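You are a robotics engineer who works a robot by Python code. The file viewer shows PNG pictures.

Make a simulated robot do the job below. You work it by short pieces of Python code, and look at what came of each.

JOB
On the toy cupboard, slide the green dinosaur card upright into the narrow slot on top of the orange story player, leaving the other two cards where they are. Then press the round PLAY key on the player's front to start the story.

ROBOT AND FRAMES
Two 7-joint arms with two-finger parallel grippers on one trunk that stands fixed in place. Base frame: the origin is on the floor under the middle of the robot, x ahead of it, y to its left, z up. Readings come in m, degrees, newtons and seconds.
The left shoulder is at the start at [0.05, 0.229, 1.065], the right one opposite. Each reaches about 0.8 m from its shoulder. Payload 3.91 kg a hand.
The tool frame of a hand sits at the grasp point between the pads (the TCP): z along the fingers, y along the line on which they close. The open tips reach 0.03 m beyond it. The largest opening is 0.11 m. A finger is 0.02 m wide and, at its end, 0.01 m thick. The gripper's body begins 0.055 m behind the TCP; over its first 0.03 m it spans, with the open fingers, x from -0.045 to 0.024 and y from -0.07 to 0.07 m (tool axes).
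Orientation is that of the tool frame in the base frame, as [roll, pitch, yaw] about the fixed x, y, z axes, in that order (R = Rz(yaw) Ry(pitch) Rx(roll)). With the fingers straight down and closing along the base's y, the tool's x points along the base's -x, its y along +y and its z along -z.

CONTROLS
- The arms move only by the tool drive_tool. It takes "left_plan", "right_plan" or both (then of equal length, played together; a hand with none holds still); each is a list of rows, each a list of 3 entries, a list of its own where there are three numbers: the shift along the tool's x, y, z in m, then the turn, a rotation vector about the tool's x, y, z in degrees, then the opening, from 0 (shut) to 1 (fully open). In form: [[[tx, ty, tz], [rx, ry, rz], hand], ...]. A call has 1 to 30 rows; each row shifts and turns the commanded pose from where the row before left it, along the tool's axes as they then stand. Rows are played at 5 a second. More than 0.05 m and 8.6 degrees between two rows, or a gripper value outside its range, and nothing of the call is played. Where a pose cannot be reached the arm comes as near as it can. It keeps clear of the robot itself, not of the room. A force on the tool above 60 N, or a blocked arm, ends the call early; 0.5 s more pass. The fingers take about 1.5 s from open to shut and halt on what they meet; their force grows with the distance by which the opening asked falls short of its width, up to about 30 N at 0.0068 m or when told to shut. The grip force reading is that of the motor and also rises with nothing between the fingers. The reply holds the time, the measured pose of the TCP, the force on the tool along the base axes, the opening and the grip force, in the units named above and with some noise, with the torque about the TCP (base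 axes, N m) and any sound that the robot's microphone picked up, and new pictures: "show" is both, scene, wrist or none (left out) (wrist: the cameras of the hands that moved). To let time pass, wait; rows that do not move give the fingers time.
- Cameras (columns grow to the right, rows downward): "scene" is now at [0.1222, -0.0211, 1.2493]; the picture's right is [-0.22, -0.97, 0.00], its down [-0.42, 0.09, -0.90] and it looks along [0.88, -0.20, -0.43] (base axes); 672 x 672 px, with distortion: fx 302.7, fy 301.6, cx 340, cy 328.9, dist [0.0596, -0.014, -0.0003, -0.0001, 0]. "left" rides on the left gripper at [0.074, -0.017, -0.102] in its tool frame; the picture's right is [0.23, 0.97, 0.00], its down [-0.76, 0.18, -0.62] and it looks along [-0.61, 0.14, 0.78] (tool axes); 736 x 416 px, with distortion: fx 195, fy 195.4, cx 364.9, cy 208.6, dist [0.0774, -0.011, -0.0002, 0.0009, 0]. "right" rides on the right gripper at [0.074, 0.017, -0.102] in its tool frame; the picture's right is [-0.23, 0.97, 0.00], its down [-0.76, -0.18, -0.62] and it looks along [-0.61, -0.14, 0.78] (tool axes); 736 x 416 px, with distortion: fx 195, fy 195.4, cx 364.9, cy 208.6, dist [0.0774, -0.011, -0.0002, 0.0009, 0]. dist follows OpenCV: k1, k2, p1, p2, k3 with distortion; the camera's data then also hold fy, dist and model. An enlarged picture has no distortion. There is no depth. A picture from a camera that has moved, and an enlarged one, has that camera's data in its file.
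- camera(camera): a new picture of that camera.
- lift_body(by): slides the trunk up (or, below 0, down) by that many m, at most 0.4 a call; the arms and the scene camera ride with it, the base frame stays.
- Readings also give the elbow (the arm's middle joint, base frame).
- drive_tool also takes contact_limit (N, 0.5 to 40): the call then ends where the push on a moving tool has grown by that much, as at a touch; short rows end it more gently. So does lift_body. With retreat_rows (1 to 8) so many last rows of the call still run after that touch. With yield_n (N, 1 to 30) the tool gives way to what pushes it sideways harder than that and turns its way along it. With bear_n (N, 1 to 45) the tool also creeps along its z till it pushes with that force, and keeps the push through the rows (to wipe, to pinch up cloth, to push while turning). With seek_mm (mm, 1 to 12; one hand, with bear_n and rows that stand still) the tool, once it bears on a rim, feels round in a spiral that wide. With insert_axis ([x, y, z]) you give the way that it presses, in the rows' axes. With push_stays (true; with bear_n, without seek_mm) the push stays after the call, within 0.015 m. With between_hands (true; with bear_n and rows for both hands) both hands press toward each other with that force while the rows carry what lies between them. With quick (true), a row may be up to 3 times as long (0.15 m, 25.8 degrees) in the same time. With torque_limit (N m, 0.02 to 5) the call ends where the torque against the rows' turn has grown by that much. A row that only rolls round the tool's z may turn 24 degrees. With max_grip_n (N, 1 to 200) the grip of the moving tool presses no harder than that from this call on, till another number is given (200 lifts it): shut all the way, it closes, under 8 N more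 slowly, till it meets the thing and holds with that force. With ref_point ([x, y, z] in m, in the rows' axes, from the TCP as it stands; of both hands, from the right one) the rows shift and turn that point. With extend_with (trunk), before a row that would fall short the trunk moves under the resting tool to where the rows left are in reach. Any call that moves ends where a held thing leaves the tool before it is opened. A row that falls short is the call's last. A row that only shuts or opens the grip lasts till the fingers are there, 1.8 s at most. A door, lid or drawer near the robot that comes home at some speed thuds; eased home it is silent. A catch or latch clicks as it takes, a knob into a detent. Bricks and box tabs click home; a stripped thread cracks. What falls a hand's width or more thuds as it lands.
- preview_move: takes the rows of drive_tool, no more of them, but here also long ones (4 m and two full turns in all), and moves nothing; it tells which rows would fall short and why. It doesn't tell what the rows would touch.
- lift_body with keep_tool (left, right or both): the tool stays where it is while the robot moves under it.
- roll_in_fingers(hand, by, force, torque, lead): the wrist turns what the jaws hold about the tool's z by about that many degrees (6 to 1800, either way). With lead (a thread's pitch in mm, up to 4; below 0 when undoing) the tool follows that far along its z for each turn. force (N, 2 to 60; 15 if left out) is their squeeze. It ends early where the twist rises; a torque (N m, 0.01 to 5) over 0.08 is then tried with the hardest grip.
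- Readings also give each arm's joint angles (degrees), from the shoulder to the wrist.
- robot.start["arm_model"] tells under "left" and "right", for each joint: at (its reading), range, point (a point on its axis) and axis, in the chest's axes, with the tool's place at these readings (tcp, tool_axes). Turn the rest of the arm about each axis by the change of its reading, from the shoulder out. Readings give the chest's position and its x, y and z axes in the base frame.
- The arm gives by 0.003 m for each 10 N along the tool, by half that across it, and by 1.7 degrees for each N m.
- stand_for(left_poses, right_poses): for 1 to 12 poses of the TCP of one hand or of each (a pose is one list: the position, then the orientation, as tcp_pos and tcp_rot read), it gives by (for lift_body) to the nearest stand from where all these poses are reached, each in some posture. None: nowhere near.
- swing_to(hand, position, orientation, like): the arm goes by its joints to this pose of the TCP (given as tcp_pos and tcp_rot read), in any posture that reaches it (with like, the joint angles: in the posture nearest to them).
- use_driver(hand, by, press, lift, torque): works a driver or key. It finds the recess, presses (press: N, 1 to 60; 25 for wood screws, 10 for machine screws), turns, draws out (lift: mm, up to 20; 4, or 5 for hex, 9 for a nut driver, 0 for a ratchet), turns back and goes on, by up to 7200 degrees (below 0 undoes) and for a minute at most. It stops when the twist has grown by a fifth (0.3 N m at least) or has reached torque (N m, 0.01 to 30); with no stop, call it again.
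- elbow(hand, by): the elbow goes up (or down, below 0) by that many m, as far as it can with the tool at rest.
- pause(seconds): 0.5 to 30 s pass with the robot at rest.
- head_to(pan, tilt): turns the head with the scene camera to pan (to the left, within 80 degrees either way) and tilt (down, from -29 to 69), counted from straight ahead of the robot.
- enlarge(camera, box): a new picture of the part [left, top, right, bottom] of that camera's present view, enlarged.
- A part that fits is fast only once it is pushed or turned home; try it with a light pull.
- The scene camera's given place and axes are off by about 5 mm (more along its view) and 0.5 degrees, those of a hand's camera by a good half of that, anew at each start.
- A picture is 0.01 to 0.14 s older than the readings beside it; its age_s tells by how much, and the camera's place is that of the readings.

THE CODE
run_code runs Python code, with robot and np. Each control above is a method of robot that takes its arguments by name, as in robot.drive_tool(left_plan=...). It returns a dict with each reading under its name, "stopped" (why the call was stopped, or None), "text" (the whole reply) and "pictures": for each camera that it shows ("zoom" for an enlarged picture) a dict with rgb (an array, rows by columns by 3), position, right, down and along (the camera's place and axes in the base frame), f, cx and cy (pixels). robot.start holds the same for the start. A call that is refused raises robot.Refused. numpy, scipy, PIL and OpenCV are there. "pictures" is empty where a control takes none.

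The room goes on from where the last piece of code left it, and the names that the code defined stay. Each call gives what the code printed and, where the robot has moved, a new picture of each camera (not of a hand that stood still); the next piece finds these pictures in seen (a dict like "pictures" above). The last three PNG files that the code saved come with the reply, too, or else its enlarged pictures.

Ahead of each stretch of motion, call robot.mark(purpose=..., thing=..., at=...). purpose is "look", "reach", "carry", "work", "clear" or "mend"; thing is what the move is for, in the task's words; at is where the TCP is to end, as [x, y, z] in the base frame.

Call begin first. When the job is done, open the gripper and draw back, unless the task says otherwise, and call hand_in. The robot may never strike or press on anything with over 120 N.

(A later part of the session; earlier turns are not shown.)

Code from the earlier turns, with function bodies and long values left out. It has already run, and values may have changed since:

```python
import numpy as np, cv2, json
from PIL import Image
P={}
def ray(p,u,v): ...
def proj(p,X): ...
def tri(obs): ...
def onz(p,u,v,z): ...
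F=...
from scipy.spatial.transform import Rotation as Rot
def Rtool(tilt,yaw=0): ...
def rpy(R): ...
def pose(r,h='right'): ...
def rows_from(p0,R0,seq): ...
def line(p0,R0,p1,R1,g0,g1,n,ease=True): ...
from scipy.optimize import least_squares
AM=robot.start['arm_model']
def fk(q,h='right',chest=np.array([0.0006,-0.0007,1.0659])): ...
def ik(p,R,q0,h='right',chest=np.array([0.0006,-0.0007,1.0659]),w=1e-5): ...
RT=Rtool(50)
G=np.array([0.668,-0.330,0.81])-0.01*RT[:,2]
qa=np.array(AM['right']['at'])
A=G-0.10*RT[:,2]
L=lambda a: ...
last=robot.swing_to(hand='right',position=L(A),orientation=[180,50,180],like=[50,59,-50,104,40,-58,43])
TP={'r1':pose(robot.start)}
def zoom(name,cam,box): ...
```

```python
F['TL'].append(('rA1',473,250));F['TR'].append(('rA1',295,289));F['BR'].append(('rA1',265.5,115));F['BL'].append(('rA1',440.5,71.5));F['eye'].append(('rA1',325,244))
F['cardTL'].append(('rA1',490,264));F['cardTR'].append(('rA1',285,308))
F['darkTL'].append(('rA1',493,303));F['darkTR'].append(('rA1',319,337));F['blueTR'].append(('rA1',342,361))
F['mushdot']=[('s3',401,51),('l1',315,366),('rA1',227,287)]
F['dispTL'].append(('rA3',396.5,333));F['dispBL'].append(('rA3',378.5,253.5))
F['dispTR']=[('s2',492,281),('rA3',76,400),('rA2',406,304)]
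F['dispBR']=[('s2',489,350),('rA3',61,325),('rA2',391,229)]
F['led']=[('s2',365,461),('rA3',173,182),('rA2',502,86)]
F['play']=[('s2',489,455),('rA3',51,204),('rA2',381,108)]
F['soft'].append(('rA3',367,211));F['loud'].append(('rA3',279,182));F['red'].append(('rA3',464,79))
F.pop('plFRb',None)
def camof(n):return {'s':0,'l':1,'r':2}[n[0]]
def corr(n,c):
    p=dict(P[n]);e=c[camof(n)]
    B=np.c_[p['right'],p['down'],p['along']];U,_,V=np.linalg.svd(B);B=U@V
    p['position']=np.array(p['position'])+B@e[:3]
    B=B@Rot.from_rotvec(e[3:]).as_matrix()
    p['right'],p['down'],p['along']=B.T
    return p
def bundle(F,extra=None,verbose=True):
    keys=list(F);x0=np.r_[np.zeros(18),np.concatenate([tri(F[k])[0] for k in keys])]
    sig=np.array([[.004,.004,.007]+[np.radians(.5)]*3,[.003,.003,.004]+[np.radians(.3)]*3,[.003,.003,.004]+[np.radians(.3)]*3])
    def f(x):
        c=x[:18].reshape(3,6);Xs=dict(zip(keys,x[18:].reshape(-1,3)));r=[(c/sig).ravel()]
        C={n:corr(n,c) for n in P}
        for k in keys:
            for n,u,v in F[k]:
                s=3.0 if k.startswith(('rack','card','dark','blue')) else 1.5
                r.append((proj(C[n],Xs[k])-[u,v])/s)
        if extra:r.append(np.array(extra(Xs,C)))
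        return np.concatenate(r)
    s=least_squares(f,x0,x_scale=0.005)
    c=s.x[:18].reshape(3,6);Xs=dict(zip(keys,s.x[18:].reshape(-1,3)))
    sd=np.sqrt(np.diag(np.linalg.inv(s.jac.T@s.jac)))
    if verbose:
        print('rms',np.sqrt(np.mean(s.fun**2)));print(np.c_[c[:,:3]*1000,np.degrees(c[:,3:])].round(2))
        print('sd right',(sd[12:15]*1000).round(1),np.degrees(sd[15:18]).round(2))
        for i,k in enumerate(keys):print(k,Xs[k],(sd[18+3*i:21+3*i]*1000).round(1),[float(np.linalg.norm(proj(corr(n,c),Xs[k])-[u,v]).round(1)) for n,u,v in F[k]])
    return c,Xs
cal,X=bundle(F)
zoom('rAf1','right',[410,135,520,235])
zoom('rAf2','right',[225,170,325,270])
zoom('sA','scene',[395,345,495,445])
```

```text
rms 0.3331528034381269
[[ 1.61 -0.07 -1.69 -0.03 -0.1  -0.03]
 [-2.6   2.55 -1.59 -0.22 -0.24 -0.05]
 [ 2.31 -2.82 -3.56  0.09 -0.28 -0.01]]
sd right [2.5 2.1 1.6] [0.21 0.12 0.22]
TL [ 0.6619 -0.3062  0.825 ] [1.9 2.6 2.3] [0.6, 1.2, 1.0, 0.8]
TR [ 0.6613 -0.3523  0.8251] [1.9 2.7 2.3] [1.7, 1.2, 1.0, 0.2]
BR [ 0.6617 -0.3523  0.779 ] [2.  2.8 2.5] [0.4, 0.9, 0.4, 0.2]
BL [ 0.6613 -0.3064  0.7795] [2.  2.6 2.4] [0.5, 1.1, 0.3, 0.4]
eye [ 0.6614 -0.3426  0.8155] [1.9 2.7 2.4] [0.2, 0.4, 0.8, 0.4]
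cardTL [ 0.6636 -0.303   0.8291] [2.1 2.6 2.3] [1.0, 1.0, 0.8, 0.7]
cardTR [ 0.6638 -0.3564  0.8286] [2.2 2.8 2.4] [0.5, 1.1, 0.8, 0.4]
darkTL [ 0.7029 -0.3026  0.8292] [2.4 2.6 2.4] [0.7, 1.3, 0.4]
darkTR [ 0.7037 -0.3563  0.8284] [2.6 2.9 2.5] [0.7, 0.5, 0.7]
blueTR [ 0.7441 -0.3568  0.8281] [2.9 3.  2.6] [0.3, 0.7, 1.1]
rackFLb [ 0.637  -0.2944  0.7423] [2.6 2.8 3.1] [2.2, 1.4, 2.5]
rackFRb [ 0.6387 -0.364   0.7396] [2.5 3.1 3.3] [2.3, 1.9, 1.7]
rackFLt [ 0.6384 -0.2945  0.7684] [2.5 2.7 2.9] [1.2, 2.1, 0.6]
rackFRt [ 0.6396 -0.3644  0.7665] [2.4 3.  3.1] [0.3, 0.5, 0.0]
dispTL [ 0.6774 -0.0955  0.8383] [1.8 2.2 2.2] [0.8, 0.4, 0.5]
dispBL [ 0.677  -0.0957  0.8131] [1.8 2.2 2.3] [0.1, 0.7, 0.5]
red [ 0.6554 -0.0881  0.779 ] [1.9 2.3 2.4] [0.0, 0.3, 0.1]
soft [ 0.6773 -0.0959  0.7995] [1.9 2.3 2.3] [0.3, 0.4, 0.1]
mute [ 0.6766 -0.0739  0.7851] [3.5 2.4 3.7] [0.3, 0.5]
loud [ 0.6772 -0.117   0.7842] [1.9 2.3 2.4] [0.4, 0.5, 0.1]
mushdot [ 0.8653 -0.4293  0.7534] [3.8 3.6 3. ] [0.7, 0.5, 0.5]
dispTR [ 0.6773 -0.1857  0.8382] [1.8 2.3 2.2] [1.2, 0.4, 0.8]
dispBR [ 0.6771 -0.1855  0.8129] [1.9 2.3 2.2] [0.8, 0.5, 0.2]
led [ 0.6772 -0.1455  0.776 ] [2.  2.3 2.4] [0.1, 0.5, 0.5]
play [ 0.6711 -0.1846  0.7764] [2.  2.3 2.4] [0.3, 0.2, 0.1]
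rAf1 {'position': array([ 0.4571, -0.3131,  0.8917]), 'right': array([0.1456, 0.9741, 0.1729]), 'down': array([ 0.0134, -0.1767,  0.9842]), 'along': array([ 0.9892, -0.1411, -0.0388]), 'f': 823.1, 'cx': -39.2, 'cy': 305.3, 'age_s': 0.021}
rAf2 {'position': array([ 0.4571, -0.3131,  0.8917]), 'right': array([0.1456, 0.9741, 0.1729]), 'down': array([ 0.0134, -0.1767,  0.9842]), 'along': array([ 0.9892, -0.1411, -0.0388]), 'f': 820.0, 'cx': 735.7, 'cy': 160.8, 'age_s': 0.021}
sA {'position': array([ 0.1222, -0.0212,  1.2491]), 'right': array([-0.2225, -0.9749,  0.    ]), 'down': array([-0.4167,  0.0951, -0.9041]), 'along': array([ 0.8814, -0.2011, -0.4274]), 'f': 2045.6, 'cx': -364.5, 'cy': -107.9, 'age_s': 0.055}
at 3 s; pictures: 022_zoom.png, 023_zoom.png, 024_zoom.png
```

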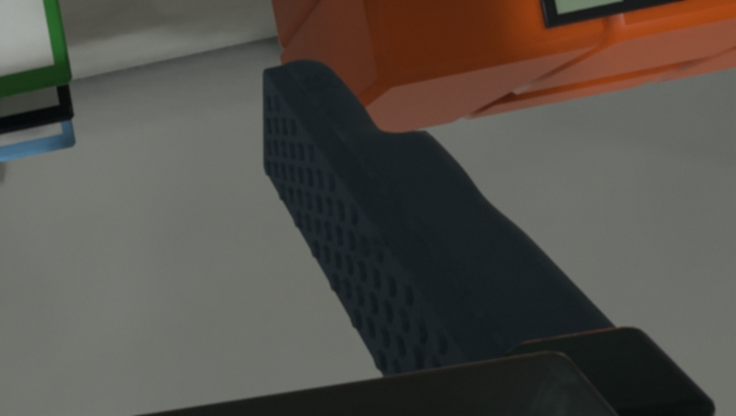

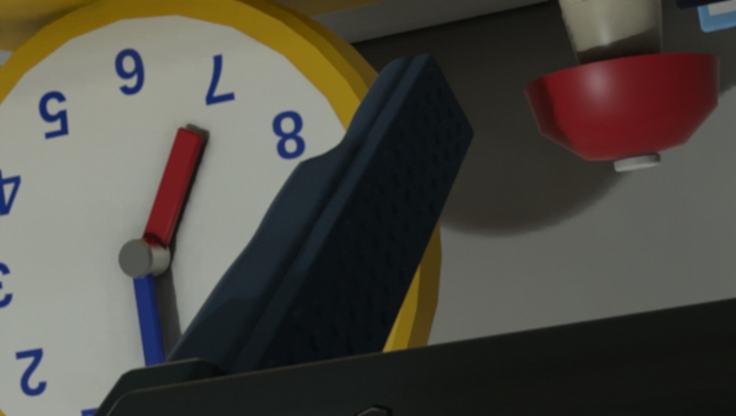

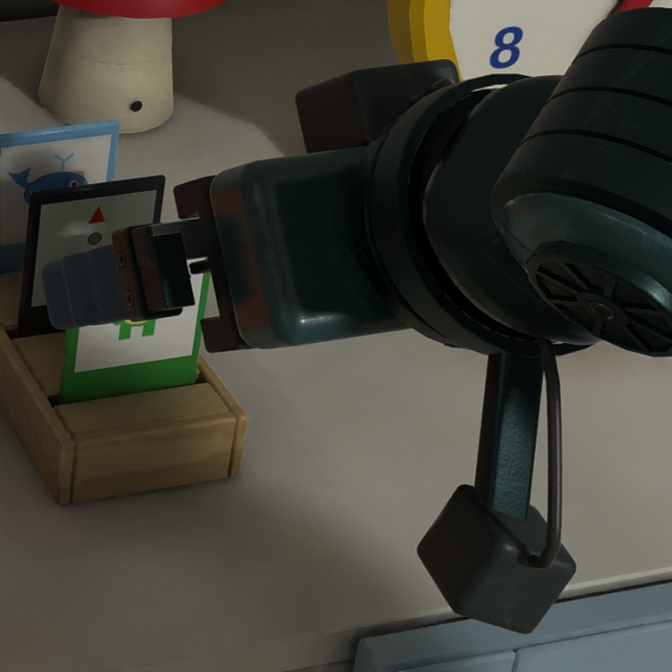

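```python
FT=[('rAf1',263,70,1,1),('rAf1',264,171,-1,1),('rAf2',430,54,1,-1),('rAf2',474,134,-1,-1)]
for n,u,v,sx,sy in FT:
    tp,tR=TP[n]
    for nm,p in (('raw',P[n]),('cal',corr(n,cal))):
        o,d=ray(p,u,v);o=tR.T@(o-tp);d=tR.T@d
        print(n,nm,'z=.03:',o+d*(0.03-o[2])/d[2],' y=.055:',o+d*(sy*0.055-o[1])/d[1])
def extra(Xs,C):
    r=[]
    for n,u,v,sx,sy in FT:
        tp,tR=TP[n]
        r+=list((proj(C[n],tp+tR@np.array([0.01*sx,0.055*sy,0.03]))-[u,v])/5)
    return r
cal,X=bundle(F,extra)
```

```text
rAf1 raw z=.03: [0.0068 0.0535 0.03  ]  y=.055: [0.0041 0.055  0.0355]
rAf1 cal z=.03: [0.0104 0.0563 0.03  ]  y=.055: [0.0127 0.055  0.0255]
rAf1 raw z=.03: [-0.0133  0.0536  0.03  ]  y=.055: [-0.0165  0.055   0.035 ]
rAf1 cal z=.03: [-0.0097  0.0563  0.03  ]  y=.055: [-0.0067  0.055   0.0253]
rAf2 raw z=.03: [ 0.0072 -0.0591  0.03  ]  y=.055: [ 0.0108 -0.055   0.0225]
rAf2 cal z=.03: [ 0.0109 -0.0572  0.03  ]  y=.055: [ 0.0129 -0.055   0.0261]
rAf2 raw z=.03: [-0.0124 -0.059   0.03  ]  y=.055: [-0.0078 -0.055   0.0228]
rAf2 cal z=.03: [-0.0087 -0.057   0.03  ]  y=.055: [-0.0064 -0.055   0.0263]
rms 0.37928728349067875
[[ 2.33  0.61  1.86  0.1  -0.11  0.03]
 [-3.92  3.5   0.19 -0.32 -0.31  0.01]
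 [ 2.48 -3.34 -0.86 -0.18 -0.17  0.  ]]
sd right [0.6 0.7 0.9] [0.18 0.1  0.19]
TL [ 0.663  -0.3061  0.826 ] [1.6 0.6 0.7] [0.8, 1.1, 1.4, 0.9]
TR [ 0.6622 -0.3519  0.8263] [1.7 0.7 0.7] [1.5, 1.4, 0.9, 0.2]
BR [ 0.6625 -0.3518  0.7806] [1.8 0.7 1. ] [0.5, 0.8, 0.5, 0.2]
BL [ 0.6624 -0.3063  0.7809] [1.7 0.6 0.9] [0.8, 0.9, 0.4, 0.5]
eye [ 0.6623 -0.3422  0.8167] [1.7 0.6 0.8] [0.4, 0.5, 0.9, 0.4]
cardTL [ 0.6647 -0.3029  0.8301] [1.9 0.7 0.9] [1.1, 0.8, 0.5, 0.7]
cardTR [ 0.6647 -0.3559  0.8298] [2.  0.9 1. ] [0.7, 0.9, 0.9, 0.6]
darkTL [ 0.7038 -0.3026  0.8304] [2.2 0.9 1. ] [0.8, 1.3, 0.4]
darkTR [ 0.7043 -0.3558  0.8297] [2.5 1.1 1.2] [0.9, 0.5, 1.0]
blueTR [ 0.7444 -0.3562  0.8296] [2.7 1.2 1.3] [0.2, 0.6, 0.8]
rackFLb [ 0.6383 -0.2942  0.7438] [2.3 1.1 2. ] [2.2, 1.3, 2.5]
rackFRb [ 0.6399 -0.3635  0.7413] [2.3 1.4 2.1] [2.3, 1.8, 1.8]
rackFLt [ 0.6397 -0.2944  0.7698] [2.2 1.1 1.8] [1.2, 2.1, 0.7]
rackFRt [ 0.6408 -0.3639  0.768 ] [2.2 1.3 1.9] [0.3, 0.6, 0.1]
dispTL [ 0.679  -0.0964  0.839 ] [1.5 1.3 0.9] [1.0, 0.4, 0.7]
dispBL [ 0.6787 -0.0966  0.8139] [1.6 1.3 1. ] [0.0, 0.7, 0.4]
red [ 0.6574 -0.0891  0.7798] [1.5 1.4 1.1] [0.0, 0.5, 0.2]
soft [ 0.6791 -0.0968  0.8004] [1.6 1.3 1. ] [0.2, 0.3, 0.0]
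mute [ 0.6783 -0.0749  0.786 ] [3.3 1.5 3. ] [0.3, 0.4]
loud [ 0.679  -0.1179  0.7851] [1.6 1.2 1. ] [0.5, 0.3, 0.2]
mushdot [ 0.8638 -0.4276  0.7565] [3.5 1.6 1.6] [0.8, 0.6, 0.6]
dispTR [ 0.6788 -0.1863  0.839 ] [1.5 0.9 0.7] [1.3, 0.4, 0.8]
dispBR [ 0.6788 -0.1861  0.8138] [1.6 0.9 0.8] [0.9, 0.6, 0.2]
led [ 0.6791 -0.1463  0.777 ] [1.7 1.1 1. ] [0.1, 0.5, 0.5]
play [ 0.6729 -0.1852  0.7774] [1.7 1.  0.9] [0.7, 0.4, 0.2]
at 3 s; pictures: none, as the robot has not moved
```

```python
Gc=np.array([0.6645,-0.3292,0.814]);G=Gc-0.012*RT[:,2]
p0,R0=pose(last)
seq=line(p0,R0,G,RT,1,0.66,8)
seq=[(p,R,max(0.66,1-0.34*(i+1)/5)) for i,(p,R,g) in enumerate(seq)]
rows=rows_from(p0,R0,seq)
Sx=np.array([0.737,-0.141,0.93])-0.012*RT[:,2]
print(robot.preview_move(right_plan=rows_from(p0,R0,seq+[(G+[0,0,0.06],RT,.5),(G+[0,0.04,0.125],RT,.5),(Sx,RT,.5),(Sx-[0,0,0.06],RT,.5),(Sx-[0.1,0,0.03],RT,.5),([0.61,-0.19,0.79],RT,0),([0.66,-0.19,0.79],RT,0)]))['text'])
robot.mark(purpose='reach',thing='green dinosaur card',at=L(G))
last=robot.drive_tool(right_plan=rows,show='none')
def brief(r):
    print('t',r['time'],'stopped',r['stopped'])
    for l in r['text'].split('\n'):
        if not l.startswith(('left_','chest axes','head','trunk','time')):print('  ',l)
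brief(last);print(G)
zoom('rG1','right',[280,60,480,230])
zoom('lG','left',[110,115,240,235])
```

```text
every row is in reach
t 4.9 stopped None
   right_tcp_pos: [0.6537, -0.33, 0.8214]
   right_tcp_rot: [-179.8, 50.3, -179.8]
   right_contact_force: [-0.3, -0.3, -0.5]
   right_ft_torque: [0.01, 0.03, 0.01]
   right_width: 0.0723
   right_grasp_force: 0.1
   right_joint angles: [51.1, 47.2, -52.4, 82.8, 37.3, -49.3, 35.6]
   right_elbow: [0.2312, -0.4481, 0.9371]
   right joints allow a turn about the tool's z of: [210.0, -270.0]
   chest position: [0.0006, -0.0007, 1.0657]
[ 0.6553 -0.3292  0.8217]
rG1 {'position': array([ 0.5286, -0.3131,  0.8317]), 'right': array([0.1444, 0.9744, 0.1722]), 'down': array([ 0.007 , -0.1751,  0.9845]), 'along': array([ 0.9895, -0.141 , -0.032 ]), 'f': 494.5, 'cx': 331.9, 'cy': 361.7, 'age_s': 0.052}
lG {'position': array([ 0.3843, -0.0047,  1.1484]), 'right': array([-0.2291,  0.9734,  0.0011]), 'down': array([0.7613, 0.1785, 0.6235]), 'along': array([ 0.6066,  0.1437, -0.7819]), 'f': 703.1, 'cx': 1007.3, 'cy': 323.4, 'age_s': 0.027}
at 5 s; pictures: scene, right, 027_zoom.png, 028_zoom.png
```

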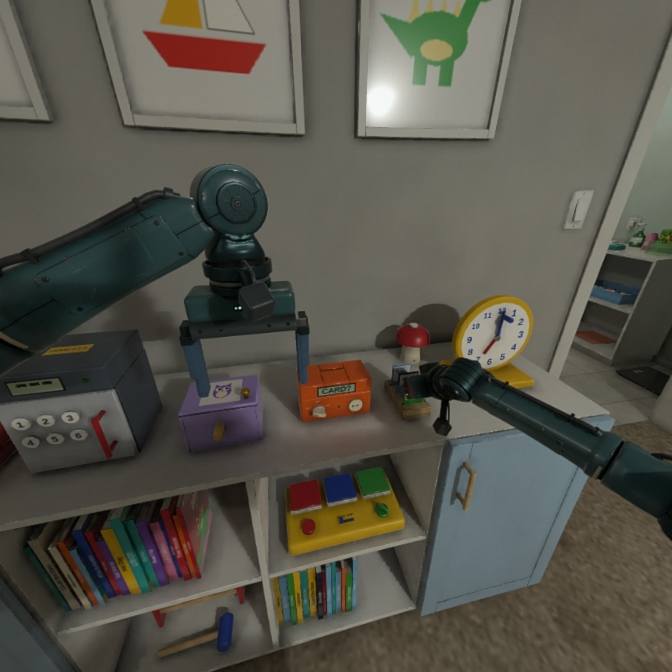

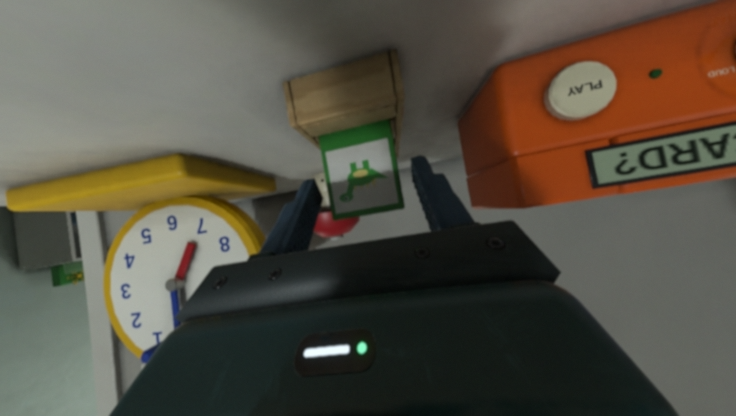

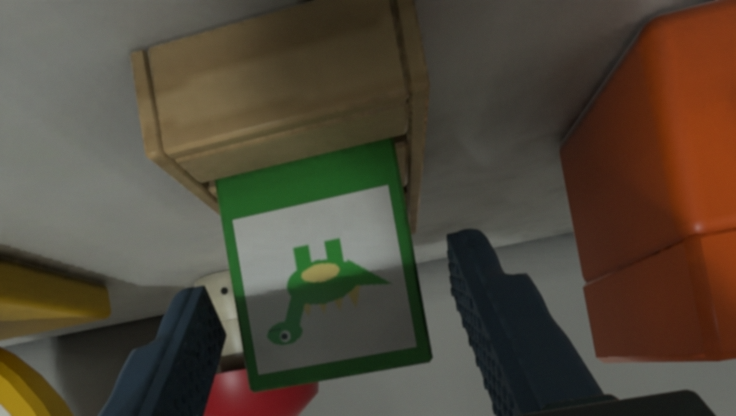

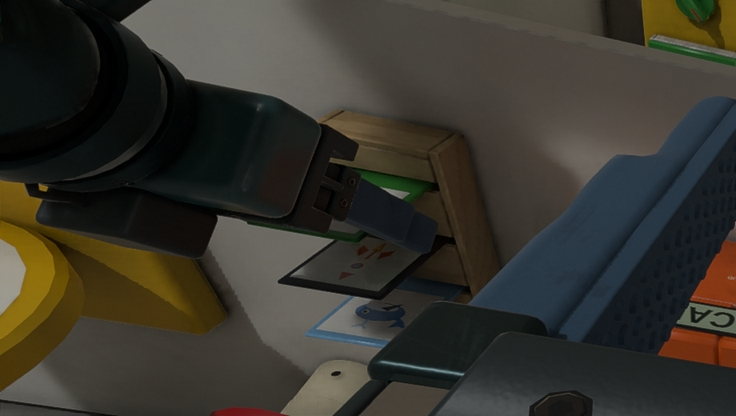

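```python
F['TL'].append(('rG1',417,347));F['TR'].append(('rG1',257.5,375));F['BR'].append(('rG1',232,220));F['BL'].append(('rG1',388,184.5));F['eye'].append(('rG1',285,336));F['mushdot'].append(('rG1',224,291))
cal,X=bundle(F,extra)
tp,tR=pose(last)
for k in ('TL','TR','BR','BL'):print(k,tR.T@(X[k]-tp))
zoom('rG2','right',[520,30,736,200])
```

```text
rms 0.41778416059735163
[[ 1.79 -0.25 -1.6   0.12 -0.19  0.1 ]
 [-2.44  4.01 -0.92 -0.37 -0.22 -0.05]
 [ 2.21 -3.1  -2.13 -0.17 -0.15  0.22]]
sd right [0.5 0.7 0.7] [0.15 0.06 0.13]
TL [ 0.6649 -0.306   0.8253] [1.3 0.5 0.5] [0.5, 1.5, 1.4, 1.2, 0.7]
TR [ 0.6644 -0.3522  0.8252] [1.3 0.6 0.6] [1.5, 1.4, 0.3, 1.2, 1.1]
BR [ 0.6646 -0.3519  0.7792] [1.5 0.6 0.8] [0.3, 1.0, 0.6, 0.4, 0.7]
BL [ 0.6643 -0.306   0.7797] [1.4 0.5 0.7] [0.4, 1.2, 0.4, 0.0, 0.6]
eye [ 0.6644 -0.3424  0.8156] [1.4 0.6 0.6] [0.4, 0.5, 1.2, 1.2, 1.2]
cardTL [ 0.6664 -0.3027  0.8295] [1.7 0.7 0.9] [0.9, 1.2, 0.5, 0.4]
cardTR [ 0.6666 -0.3562  0.8289] [1.7 0.9 1. ] [0.7, 1.1, 1.0, 0.6]
darkTL [ 0.7056 -0.3022  0.8299] [2.  0.9 1. ] [0.6, 1.5, 0.8]
darkTR [ 0.7066 -0.3561  0.8288] [2.2 1.1 1.1] [0.5, 0.6, 0.1]
blueTR [ 0.7469 -0.3564  0.8288] [2.5 1.2 1.2] [0.5, 1.1, 1.7]
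rackFLb [ 0.6399 -0.2938  0.7426] [2.1 1.1 2. ] [2.3, 1.3, 2.7]
rackFRb [ 0.6415 -0.3635  0.7399] [2.1 1.3 2. ] [2.3, 1.9, 1.7]
rackFLt [ 0.6413 -0.294   0.7686] [2.  1.  1.8] [1.1, 2.1, 0.6]
rackFRt [ 0.6424 -0.364   0.7667] [2.  1.3 1.8] [0.3, 0.4, 0.2]
dispTL [ 0.6794 -0.0946  0.8397] [1.4 1.1 0.8] [0.8, 0.6, 0.4]
dispBL [ 0.6791 -0.0948  0.8145] [1.5 1.1 0.8] [0.1, 0.8, 0.5]
red [ 0.6577 -0.0872  0.7802] [1.5 1.1 1. ] [0.1, 0.1, 0.0]
soft [ 0.6795 -0.0949  0.8008] [1.5 1.1 0.9] [0.3, 0.3, 0.1]
mute [ 0.6787 -0.0729  0.7865] [3.3 1.3 2.9] [0.4, 0.5]
loud [ 0.6795 -0.116   0.7854] [1.5 1.  0.9] [0.4, 0.4, 0.1]
mushdot [ 0.8678 -0.4284  0.7547] [2.9 1.3 1.2] [0.7, 0.6, 0.1, 0.5]
dispTR [ 0.6796 -0.185   0.8393] [1.4 0.7 0.7] [1.1, 0.3, 0.7]
dispBR [ 0.6796 -0.1847  0.8139] [1.5 0.8 0.7] [0.9, 0.6, 0.2]
led [ 0.6797 -0.1446  0.7771] [1.6 0.9 0.9] [0.1, 0.5, 0.5]
play [ 0.6736 -0.1838  0.7772] [1.5 0.8 0.9] [0.3, 0.2, 0.1]
TL [-0.0102  0.024   0.0061]
TR [-0.0096 -0.0223  0.0058]
BR [ 0.0256 -0.0218  0.0353]
BL [0.0253 0.0241 0.0348]
rG2 {'position': array([ 0.5286, -0.3131,  0.8317]), 'right': array([0.1444, 0.9744, 0.1722]), 'down': array([ 0.007 , -0.1751,  0.9845]), 'along': array([ 0.9895, -0.141 , -0.032 ]), 'f': 515.8, 'cx': -182.3, 'cy': 435.7, 'age_s': 0.052}
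at 5 s; pictures: 030_zoom.png
```

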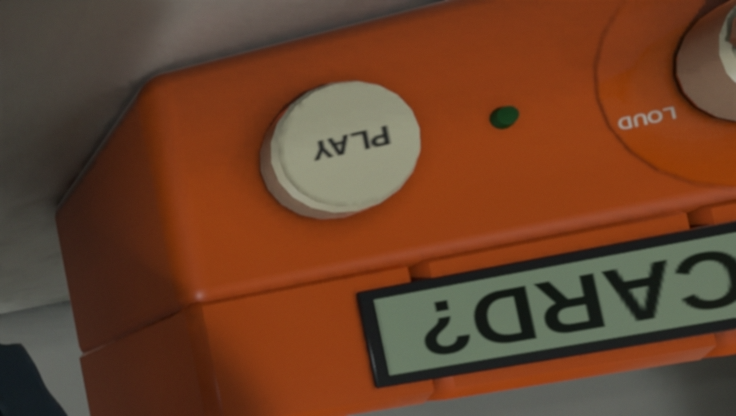

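```python
F['dispTR'].append(('rG2',375,389));F['dispBR'].append(('rG2',356.5,292.5));F['led'].append(('rG2',504,117));F['play'].append(('rG2',352,143));F['loud'].append(('rG2',647,118))
tp,tR=pose(last)
d=tR.T@np.array([0.001,0.001,0])
last=robot.drive_tool(right_plan=[[L(d),[0,0,0],0.58],[[0,0,0],[0,0,0],0.0]],max_grip_n=22,show='none')
brief(last)
zoom('rG3','right',[280,90,460,230])
```

```text
t 5.9 stopped None
   right_tcp_pos: [0.6552, -0.3292, 0.8221]
   right_tcp_rot: [179.7, 50.4, 179.9]
   right_contact_force: [-1.0, 0.1, 0.4]
   right_ft_torque: [-0.03, 0.0, -0.02]
   right_width: 0.0533
   right_grasp_force: 19.6
   right_joint angles: [51.2, 47.0, -52.3, 82.5, 37.6, -49.0, 35.5]
   right_elbow: [0.2276, -0.4447, 0.9343]
   right joints allow a turn about the tool's z of: [210.0, -270.0]
   chest position: [0.0006, -0.0007, 1.0657]
rG3 {'position': array([ 0.5303, -0.3127,  0.8319]), 'right': array([0.143 , 0.9735, 0.1783]), 'down': array([ 0.0068, -0.1812,  0.9835]), 'along': array([ 0.9897, -0.1394, -0.0325]), 'f': 593.6, 'cx': 353.4, 'cy': 350.9, 'age_s': 0.035}
at 6 s; pictures: scene, right, 032_zoom.png
```

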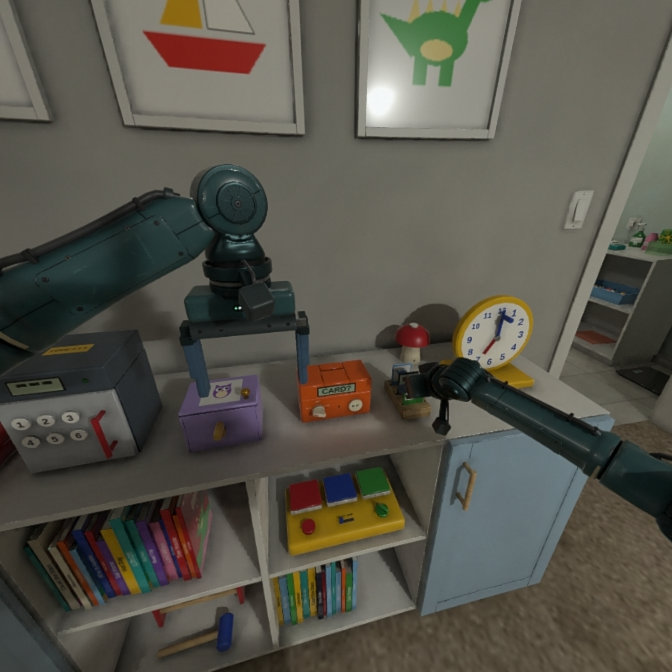

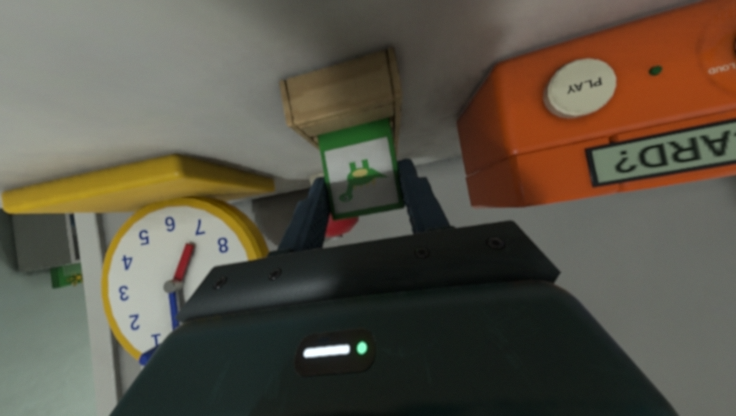

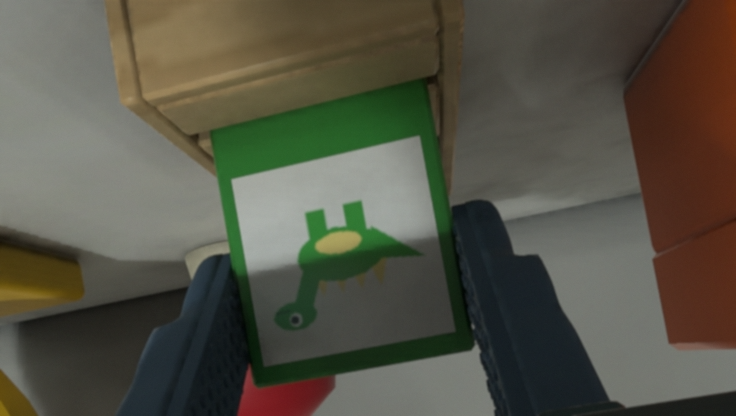

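```python
from scipy.interpolate import PchipInterpolator
cal,X=bundle(F,extra,False)
s2c=corr('s2',cal)
print(X['dispTL'],X['dispTR'],X['play'])
for z in (0.842,0.845):print(z,onz(s2c,607,246,z),onz(s2c,226,202,z),onz(s2c,402,181,z),onz(s2c,220,176,z),onz(s2c,392,156,z))
def curve(pts,n,ease=0.7):
    pts=np.array(pts);s=np.r_[0,np.cumsum(np.linalg.norm(np.diff(pts,axis=0),axis=1))];f=PchipInterpolator(s/s[-1],pts)
    t=np.linspace(0,1,n+1)[1:];t=(1-ease)*t+ease*(0.5-0.5*np.cos(np.pi*t))
    return f(np.clip(t,0,1))
tp,tR=pose(last)
H=np.array([0.736-0.0113,-0.140,0.946])
pts=curve([tp,tp+[0,0,0.045],tp+[0.002,0.008,0.095],tp+[0.015,0.05,0.132],tp+[0.045,0.125,0.138],H],18)
print(pts)
rows=rows_from(tp,tR,[(p,tR,0.0) for p in pts])
print(robot.preview_move(right_plan=rows)['text'])
robot.mark(purpose='carry',thing='green dinosaur card',at=L(H))
last=robot.drive_tool(right_plan=rows,show='none')
brief(last)
zoom('rH1','right',[270,20,450,130])
zoom('rH2','right',[280,70,450,230])
zoom('sH','scene',[295,315,375,395])
```

```text
[ 0.6838 -0.0917  0.8386] [ 0.684  -0.1835  0.8383] [ 0.6783 -0.1823  0.775 ]
0.842 [ 0.6896 -0.2234  0.842 ] [ 0.7425 -0.1088  0.842 ] [ 0.7418 -0.1684  0.842 ] [ 0.7587 -0.1094  0.842 ] [ 0.758  -0.1688  0.842 ]
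0.845 [ 0.6854 -0.2219  0.845 ] [ 0.7379 -0.1081  0.845 ] [ 0.7372 -0.1673  0.845 ] [ 0.754  -0.1087  0.845 ] [ 0.7533 -0.1677  0.845 ]
[[ 0.6552 -0.3292  0.8288]
 [ 0.6552 -0.3292  0.8387]
 [ 0.6552 -0.3292  0.8516]
 [ 0.6552 -0.3292  0.8673]
 [ 0.6555 -0.3279  0.8862]
 [ 0.6565 -0.3241  0.9067]
 [ 0.6583 -0.3173  0.9251]
 [ 0.6633 -0.3007  0.9432]
 [ 0.6699 -0.28    0.9539]
 [ 0.6775 -0.2596  0.9569]
 [ 0.6864 -0.2379  0.9589]
 [ 0.6951 -0.2169  0.9599]
 [ 0.7026 -0.198   0.9599]
 [ 0.7091 -0.1813  0.9579]
 [ 0.7146 -0.1669  0.9546]
 [ 0.719  -0.1551  0.9512]
 [ 0.7224 -0.1461  0.9482]
 [ 0.7247 -0.14    0.946 ]]
every row is in reach
t 9.9 stopped None
   right_tcp_pos: [0.7256, -0.1396, 0.9441]
   right_tcp_rot: [179.6, 50.2, 179.7]
   right_contact_force: [0.5, -0.7, -0.4]
   right_ft_torque: [-0.01, 0.02, -0.02]
   right_width: 0.0531
   right_grasp_force: 19.5
   right_joint angles: [73.6, 17.8, -58.1, 64.8, 32.0, -66.4, 41.0]
   right_elbow: [0.3391, -0.3079, 0.9901]
   right joints allow a turn about the tool's z of: [170.0, -240.0]
   chest position: [0.0006, -0.0007, 1.0663]
rH1 {'position': array([ 0.6005, -0.1224,  0.9537]), 'right': array([0.1444, 0.9734, 0.1776]), 'down': array([ 0.006 , -0.1804,  0.9835]), 'along': array([ 0.9895, -0.1409, -0.0318]), 'f': 798.1, 'cx': 387.3, 'cy': 728.5, 'age_s': 0.054}
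rH2 {'position': array([ 0.6005, -0.1224,  0.9537]), 'right': array([0.1444, 0.9734, 0.1776]), 'down': array([ 0.006 , -0.1804,  0.9835]), 'along': array([ 0.9895, -0.1409, -0.0318]), 'f': 523.1, 'cx': 367.9, 'cy': 358.6, 'age_s': 0.054}
sH {'position': array([ 0.1222, -0.0212,  1.2497]), 'right': array([-0.2225, -0.9749,  0.    ]), 'down': array([-0.4167,  0.0951, -0.904 ]), 'along': array([ 0.8814, -0.2012, -0.4274]), 'f': 2538.9, 'cx': 377.7, 'cy': 117.2, 'age_s': 0.054}
at 10 s; pictures: scene, right, 036_zoom.png, 037_zoom.png, 038_zoom.png
```

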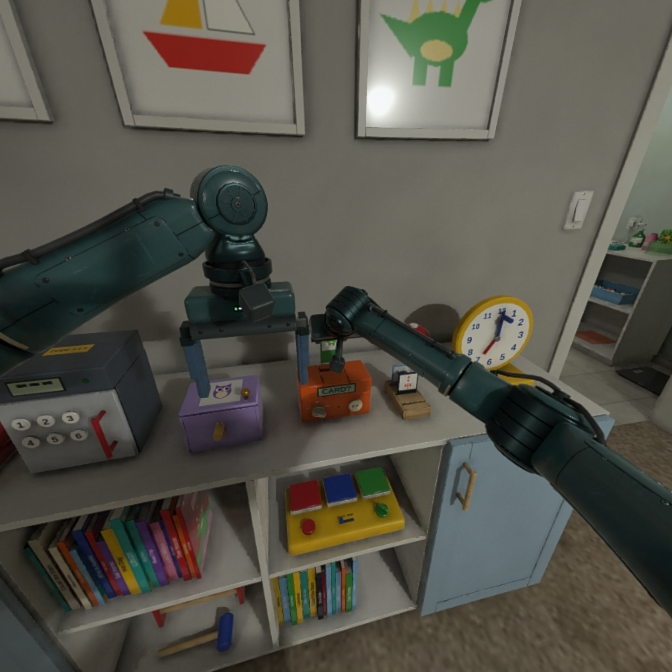

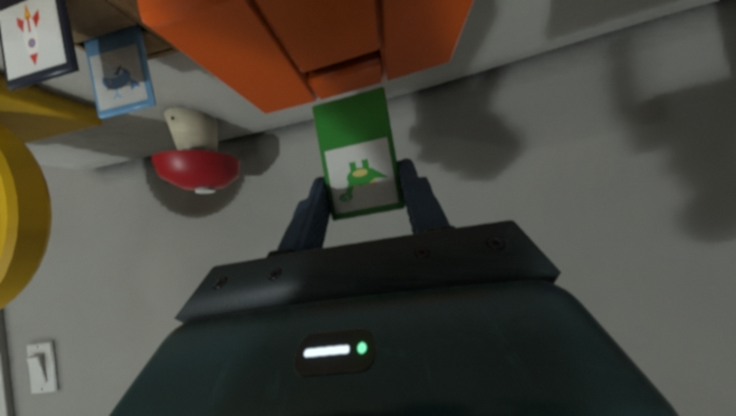

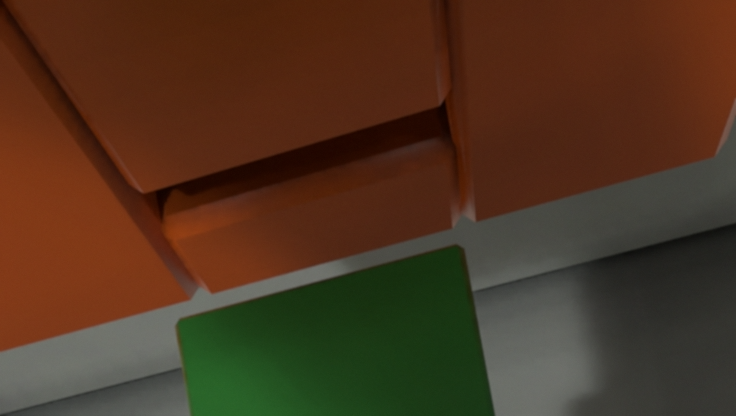

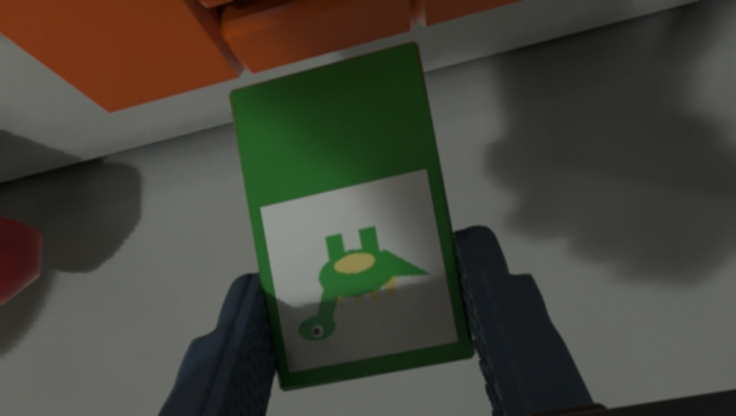

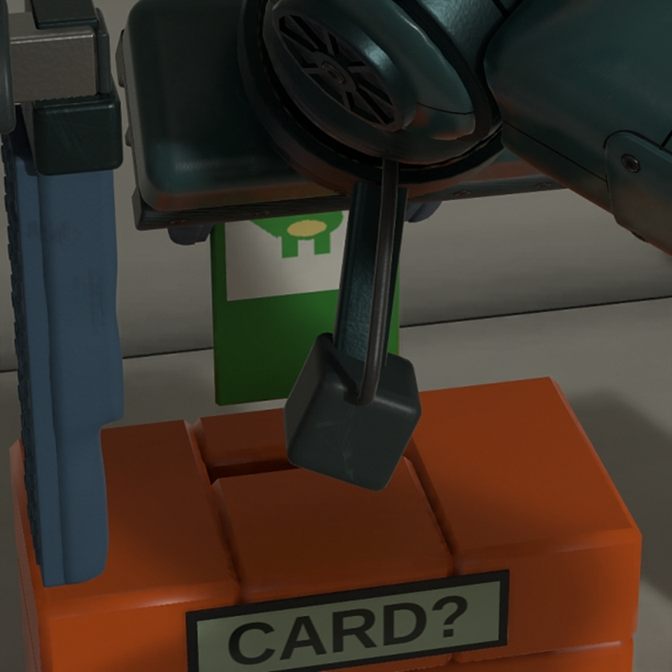

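```python
P['rH']=seen['right'];TP['rH']=pose(last)
zoom('rH3','right',[290,40,400,110])
zoom('rH4','right',[0,0,230,150])
zoom('rH5','right',[130,0,490,130])
def save(name,key,g=0.6,crop=None,sc=1):
    im=P[key]['rgb']
    if crop:im=im[crop[1]:crop[3],crop[0]:crop[2]]
    im=(255*(im/255.)**g).astype(np.uint8)
    Image.fromarray(cv2.resize(im,None,fx=sc,fy=sc,interpolation=cv2.INTER_CUBIC)).save(name)
save('a.png','rH3',0.55,sc=2);save('b.png','rH4',0.8,sc=2);save('c.png','rH5',0.7,sc=2)
```

```text
rH3 {'position': array([ 0.6005, -0.1224,  0.9537]), 'right': array([0.1444, 0.9734, 0.1776]), 'down': array([ 0.006 , -0.1804,  0.9835]), 'along': array([ 0.9895, -0.1409, -0.0318]), 'f': 1253.0, 'cx': 492.1, 'cy': 1031.2, 'age_s': 0.054}
rH4 {'position': array([ 0.6005, -0.1224,  0.9537]), 'right': array([0.1444, 0.9734, 0.1776]), 'down': array([ 0.006 , -0.1804,  0.9835]), 'along': array([ 0.9895, -0.1409, -0.0318]), 'f': 579.2, 'cx': 1030.9, 'cy': 569.7, 'age_s': 0.054}
rH5 {'position': array([ 0.6005, -0.1224,  0.9537]), 'right': array([0.1444, 0.9734, 0.1776]), 'down': array([ 0.006 , -0.1804,  0.9835]), 'along': array([ 0.9895, -0.1409, -0.0318]), 'f': 425.6, 'cx': 473.4, 'cy': 428.1, 'age_s': 0.054}
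at 10 s; pictures: a.png, b.png, c.png
```

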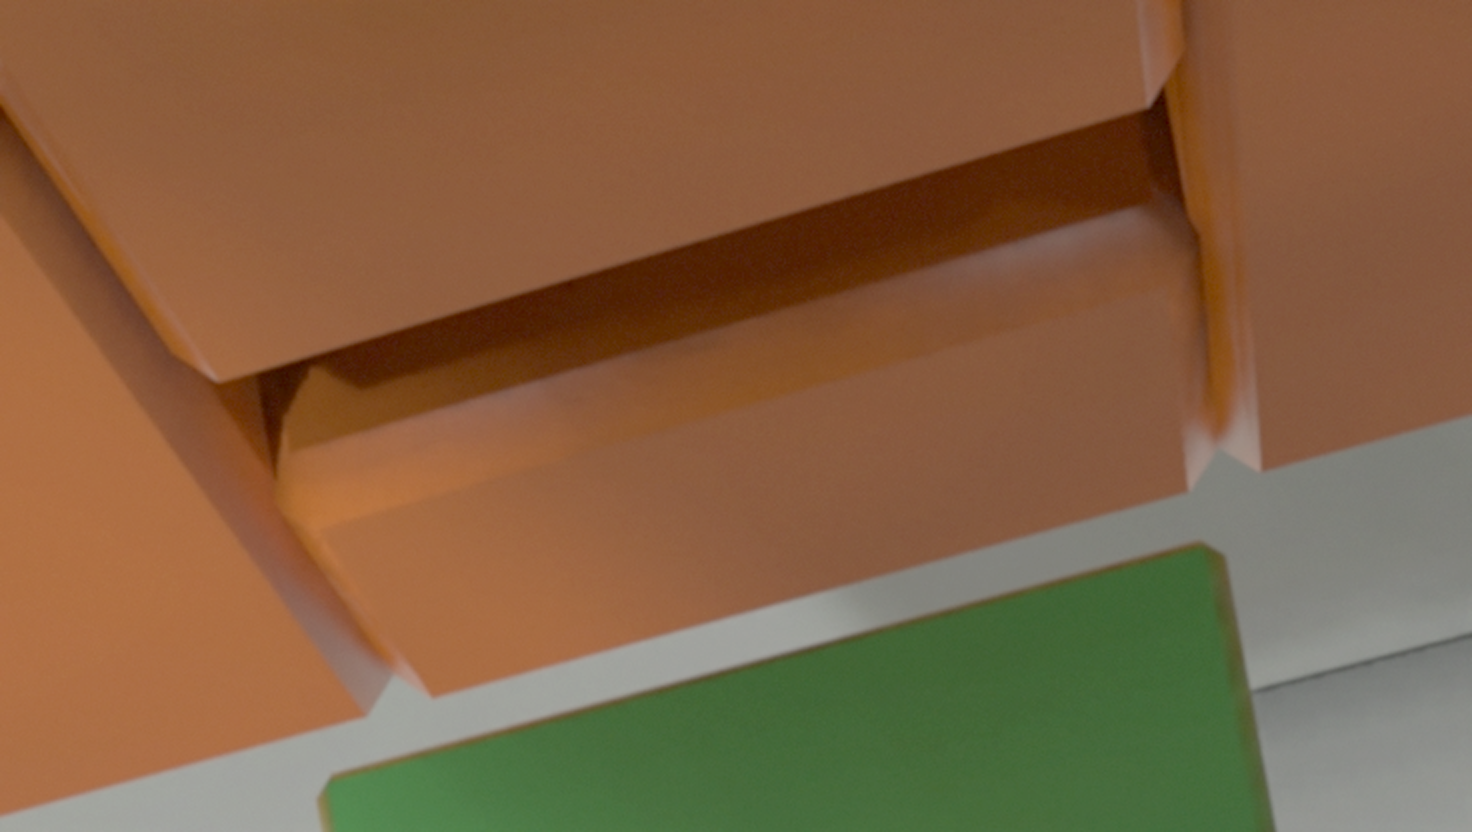

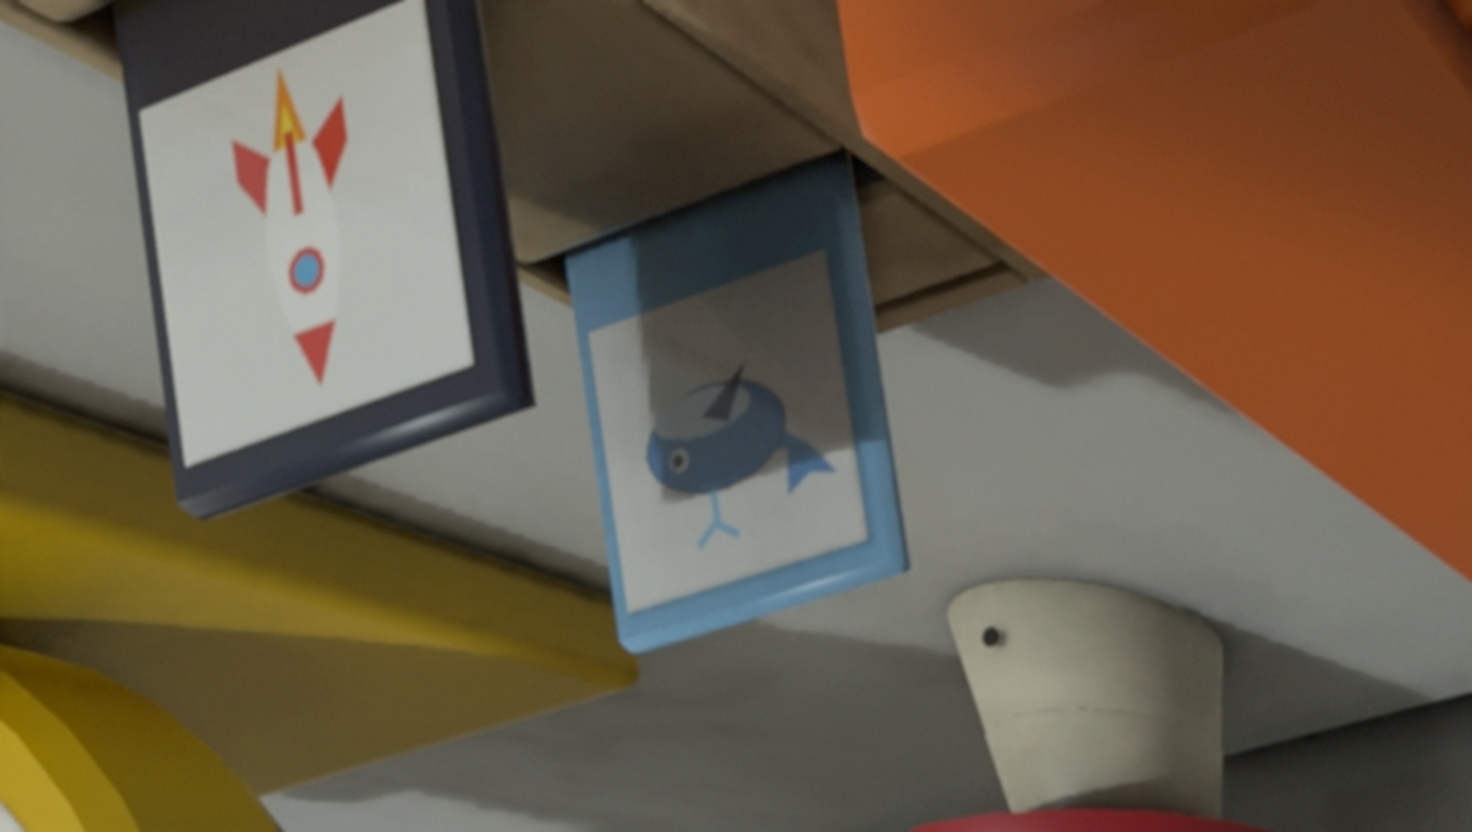

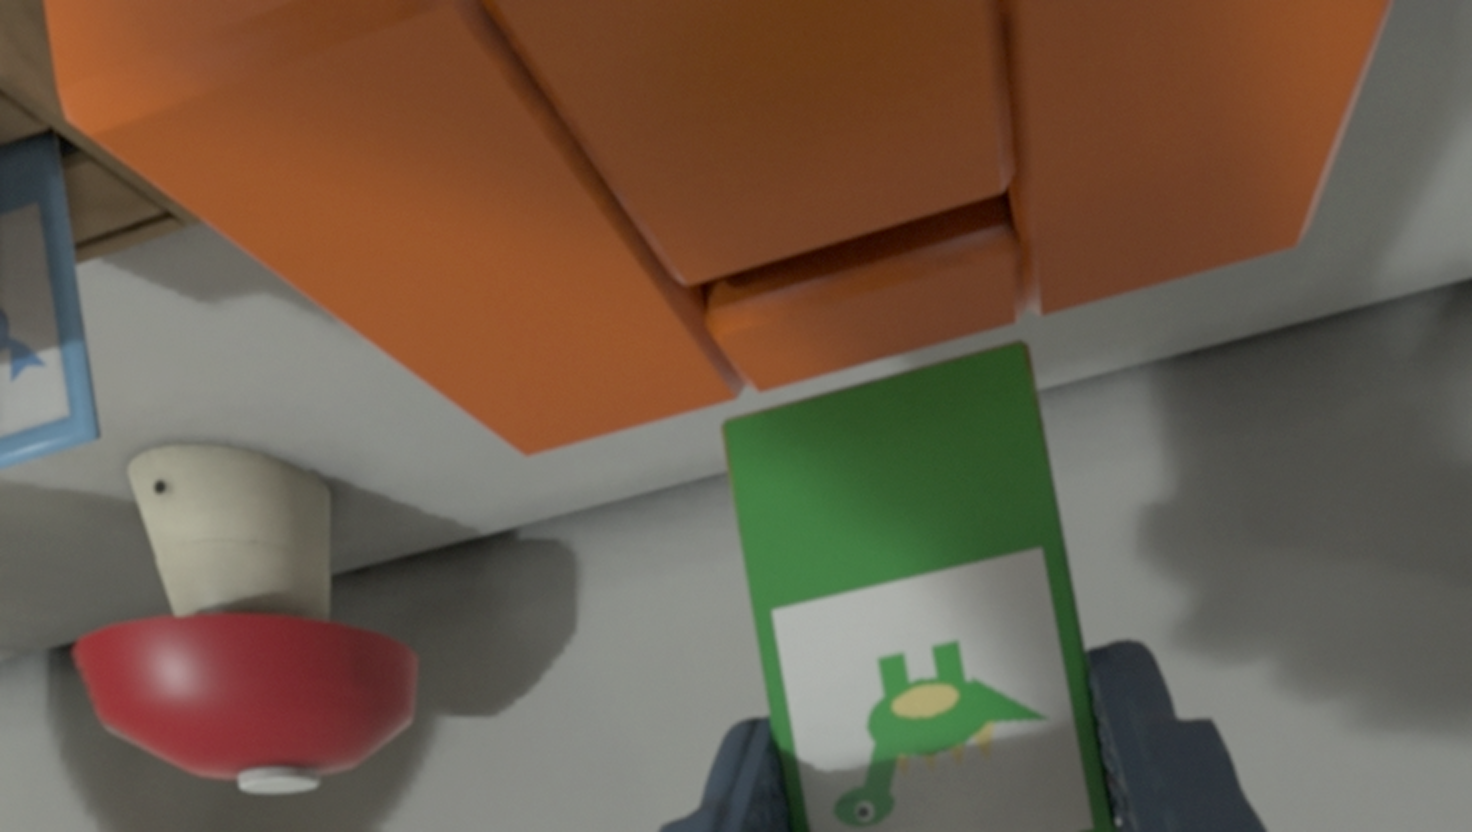

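```python
save('a.png','s2',0.6,crop=[180,90,630,300],sc=3);save('b.png','rA2',0.6,crop=[240,216,736,416],sc=3);save('c.png','s3',0.7,crop=[180,30,480,330],sc=3)
```

```text
at 10 s; pictures: a.png, b.png, c.png
```

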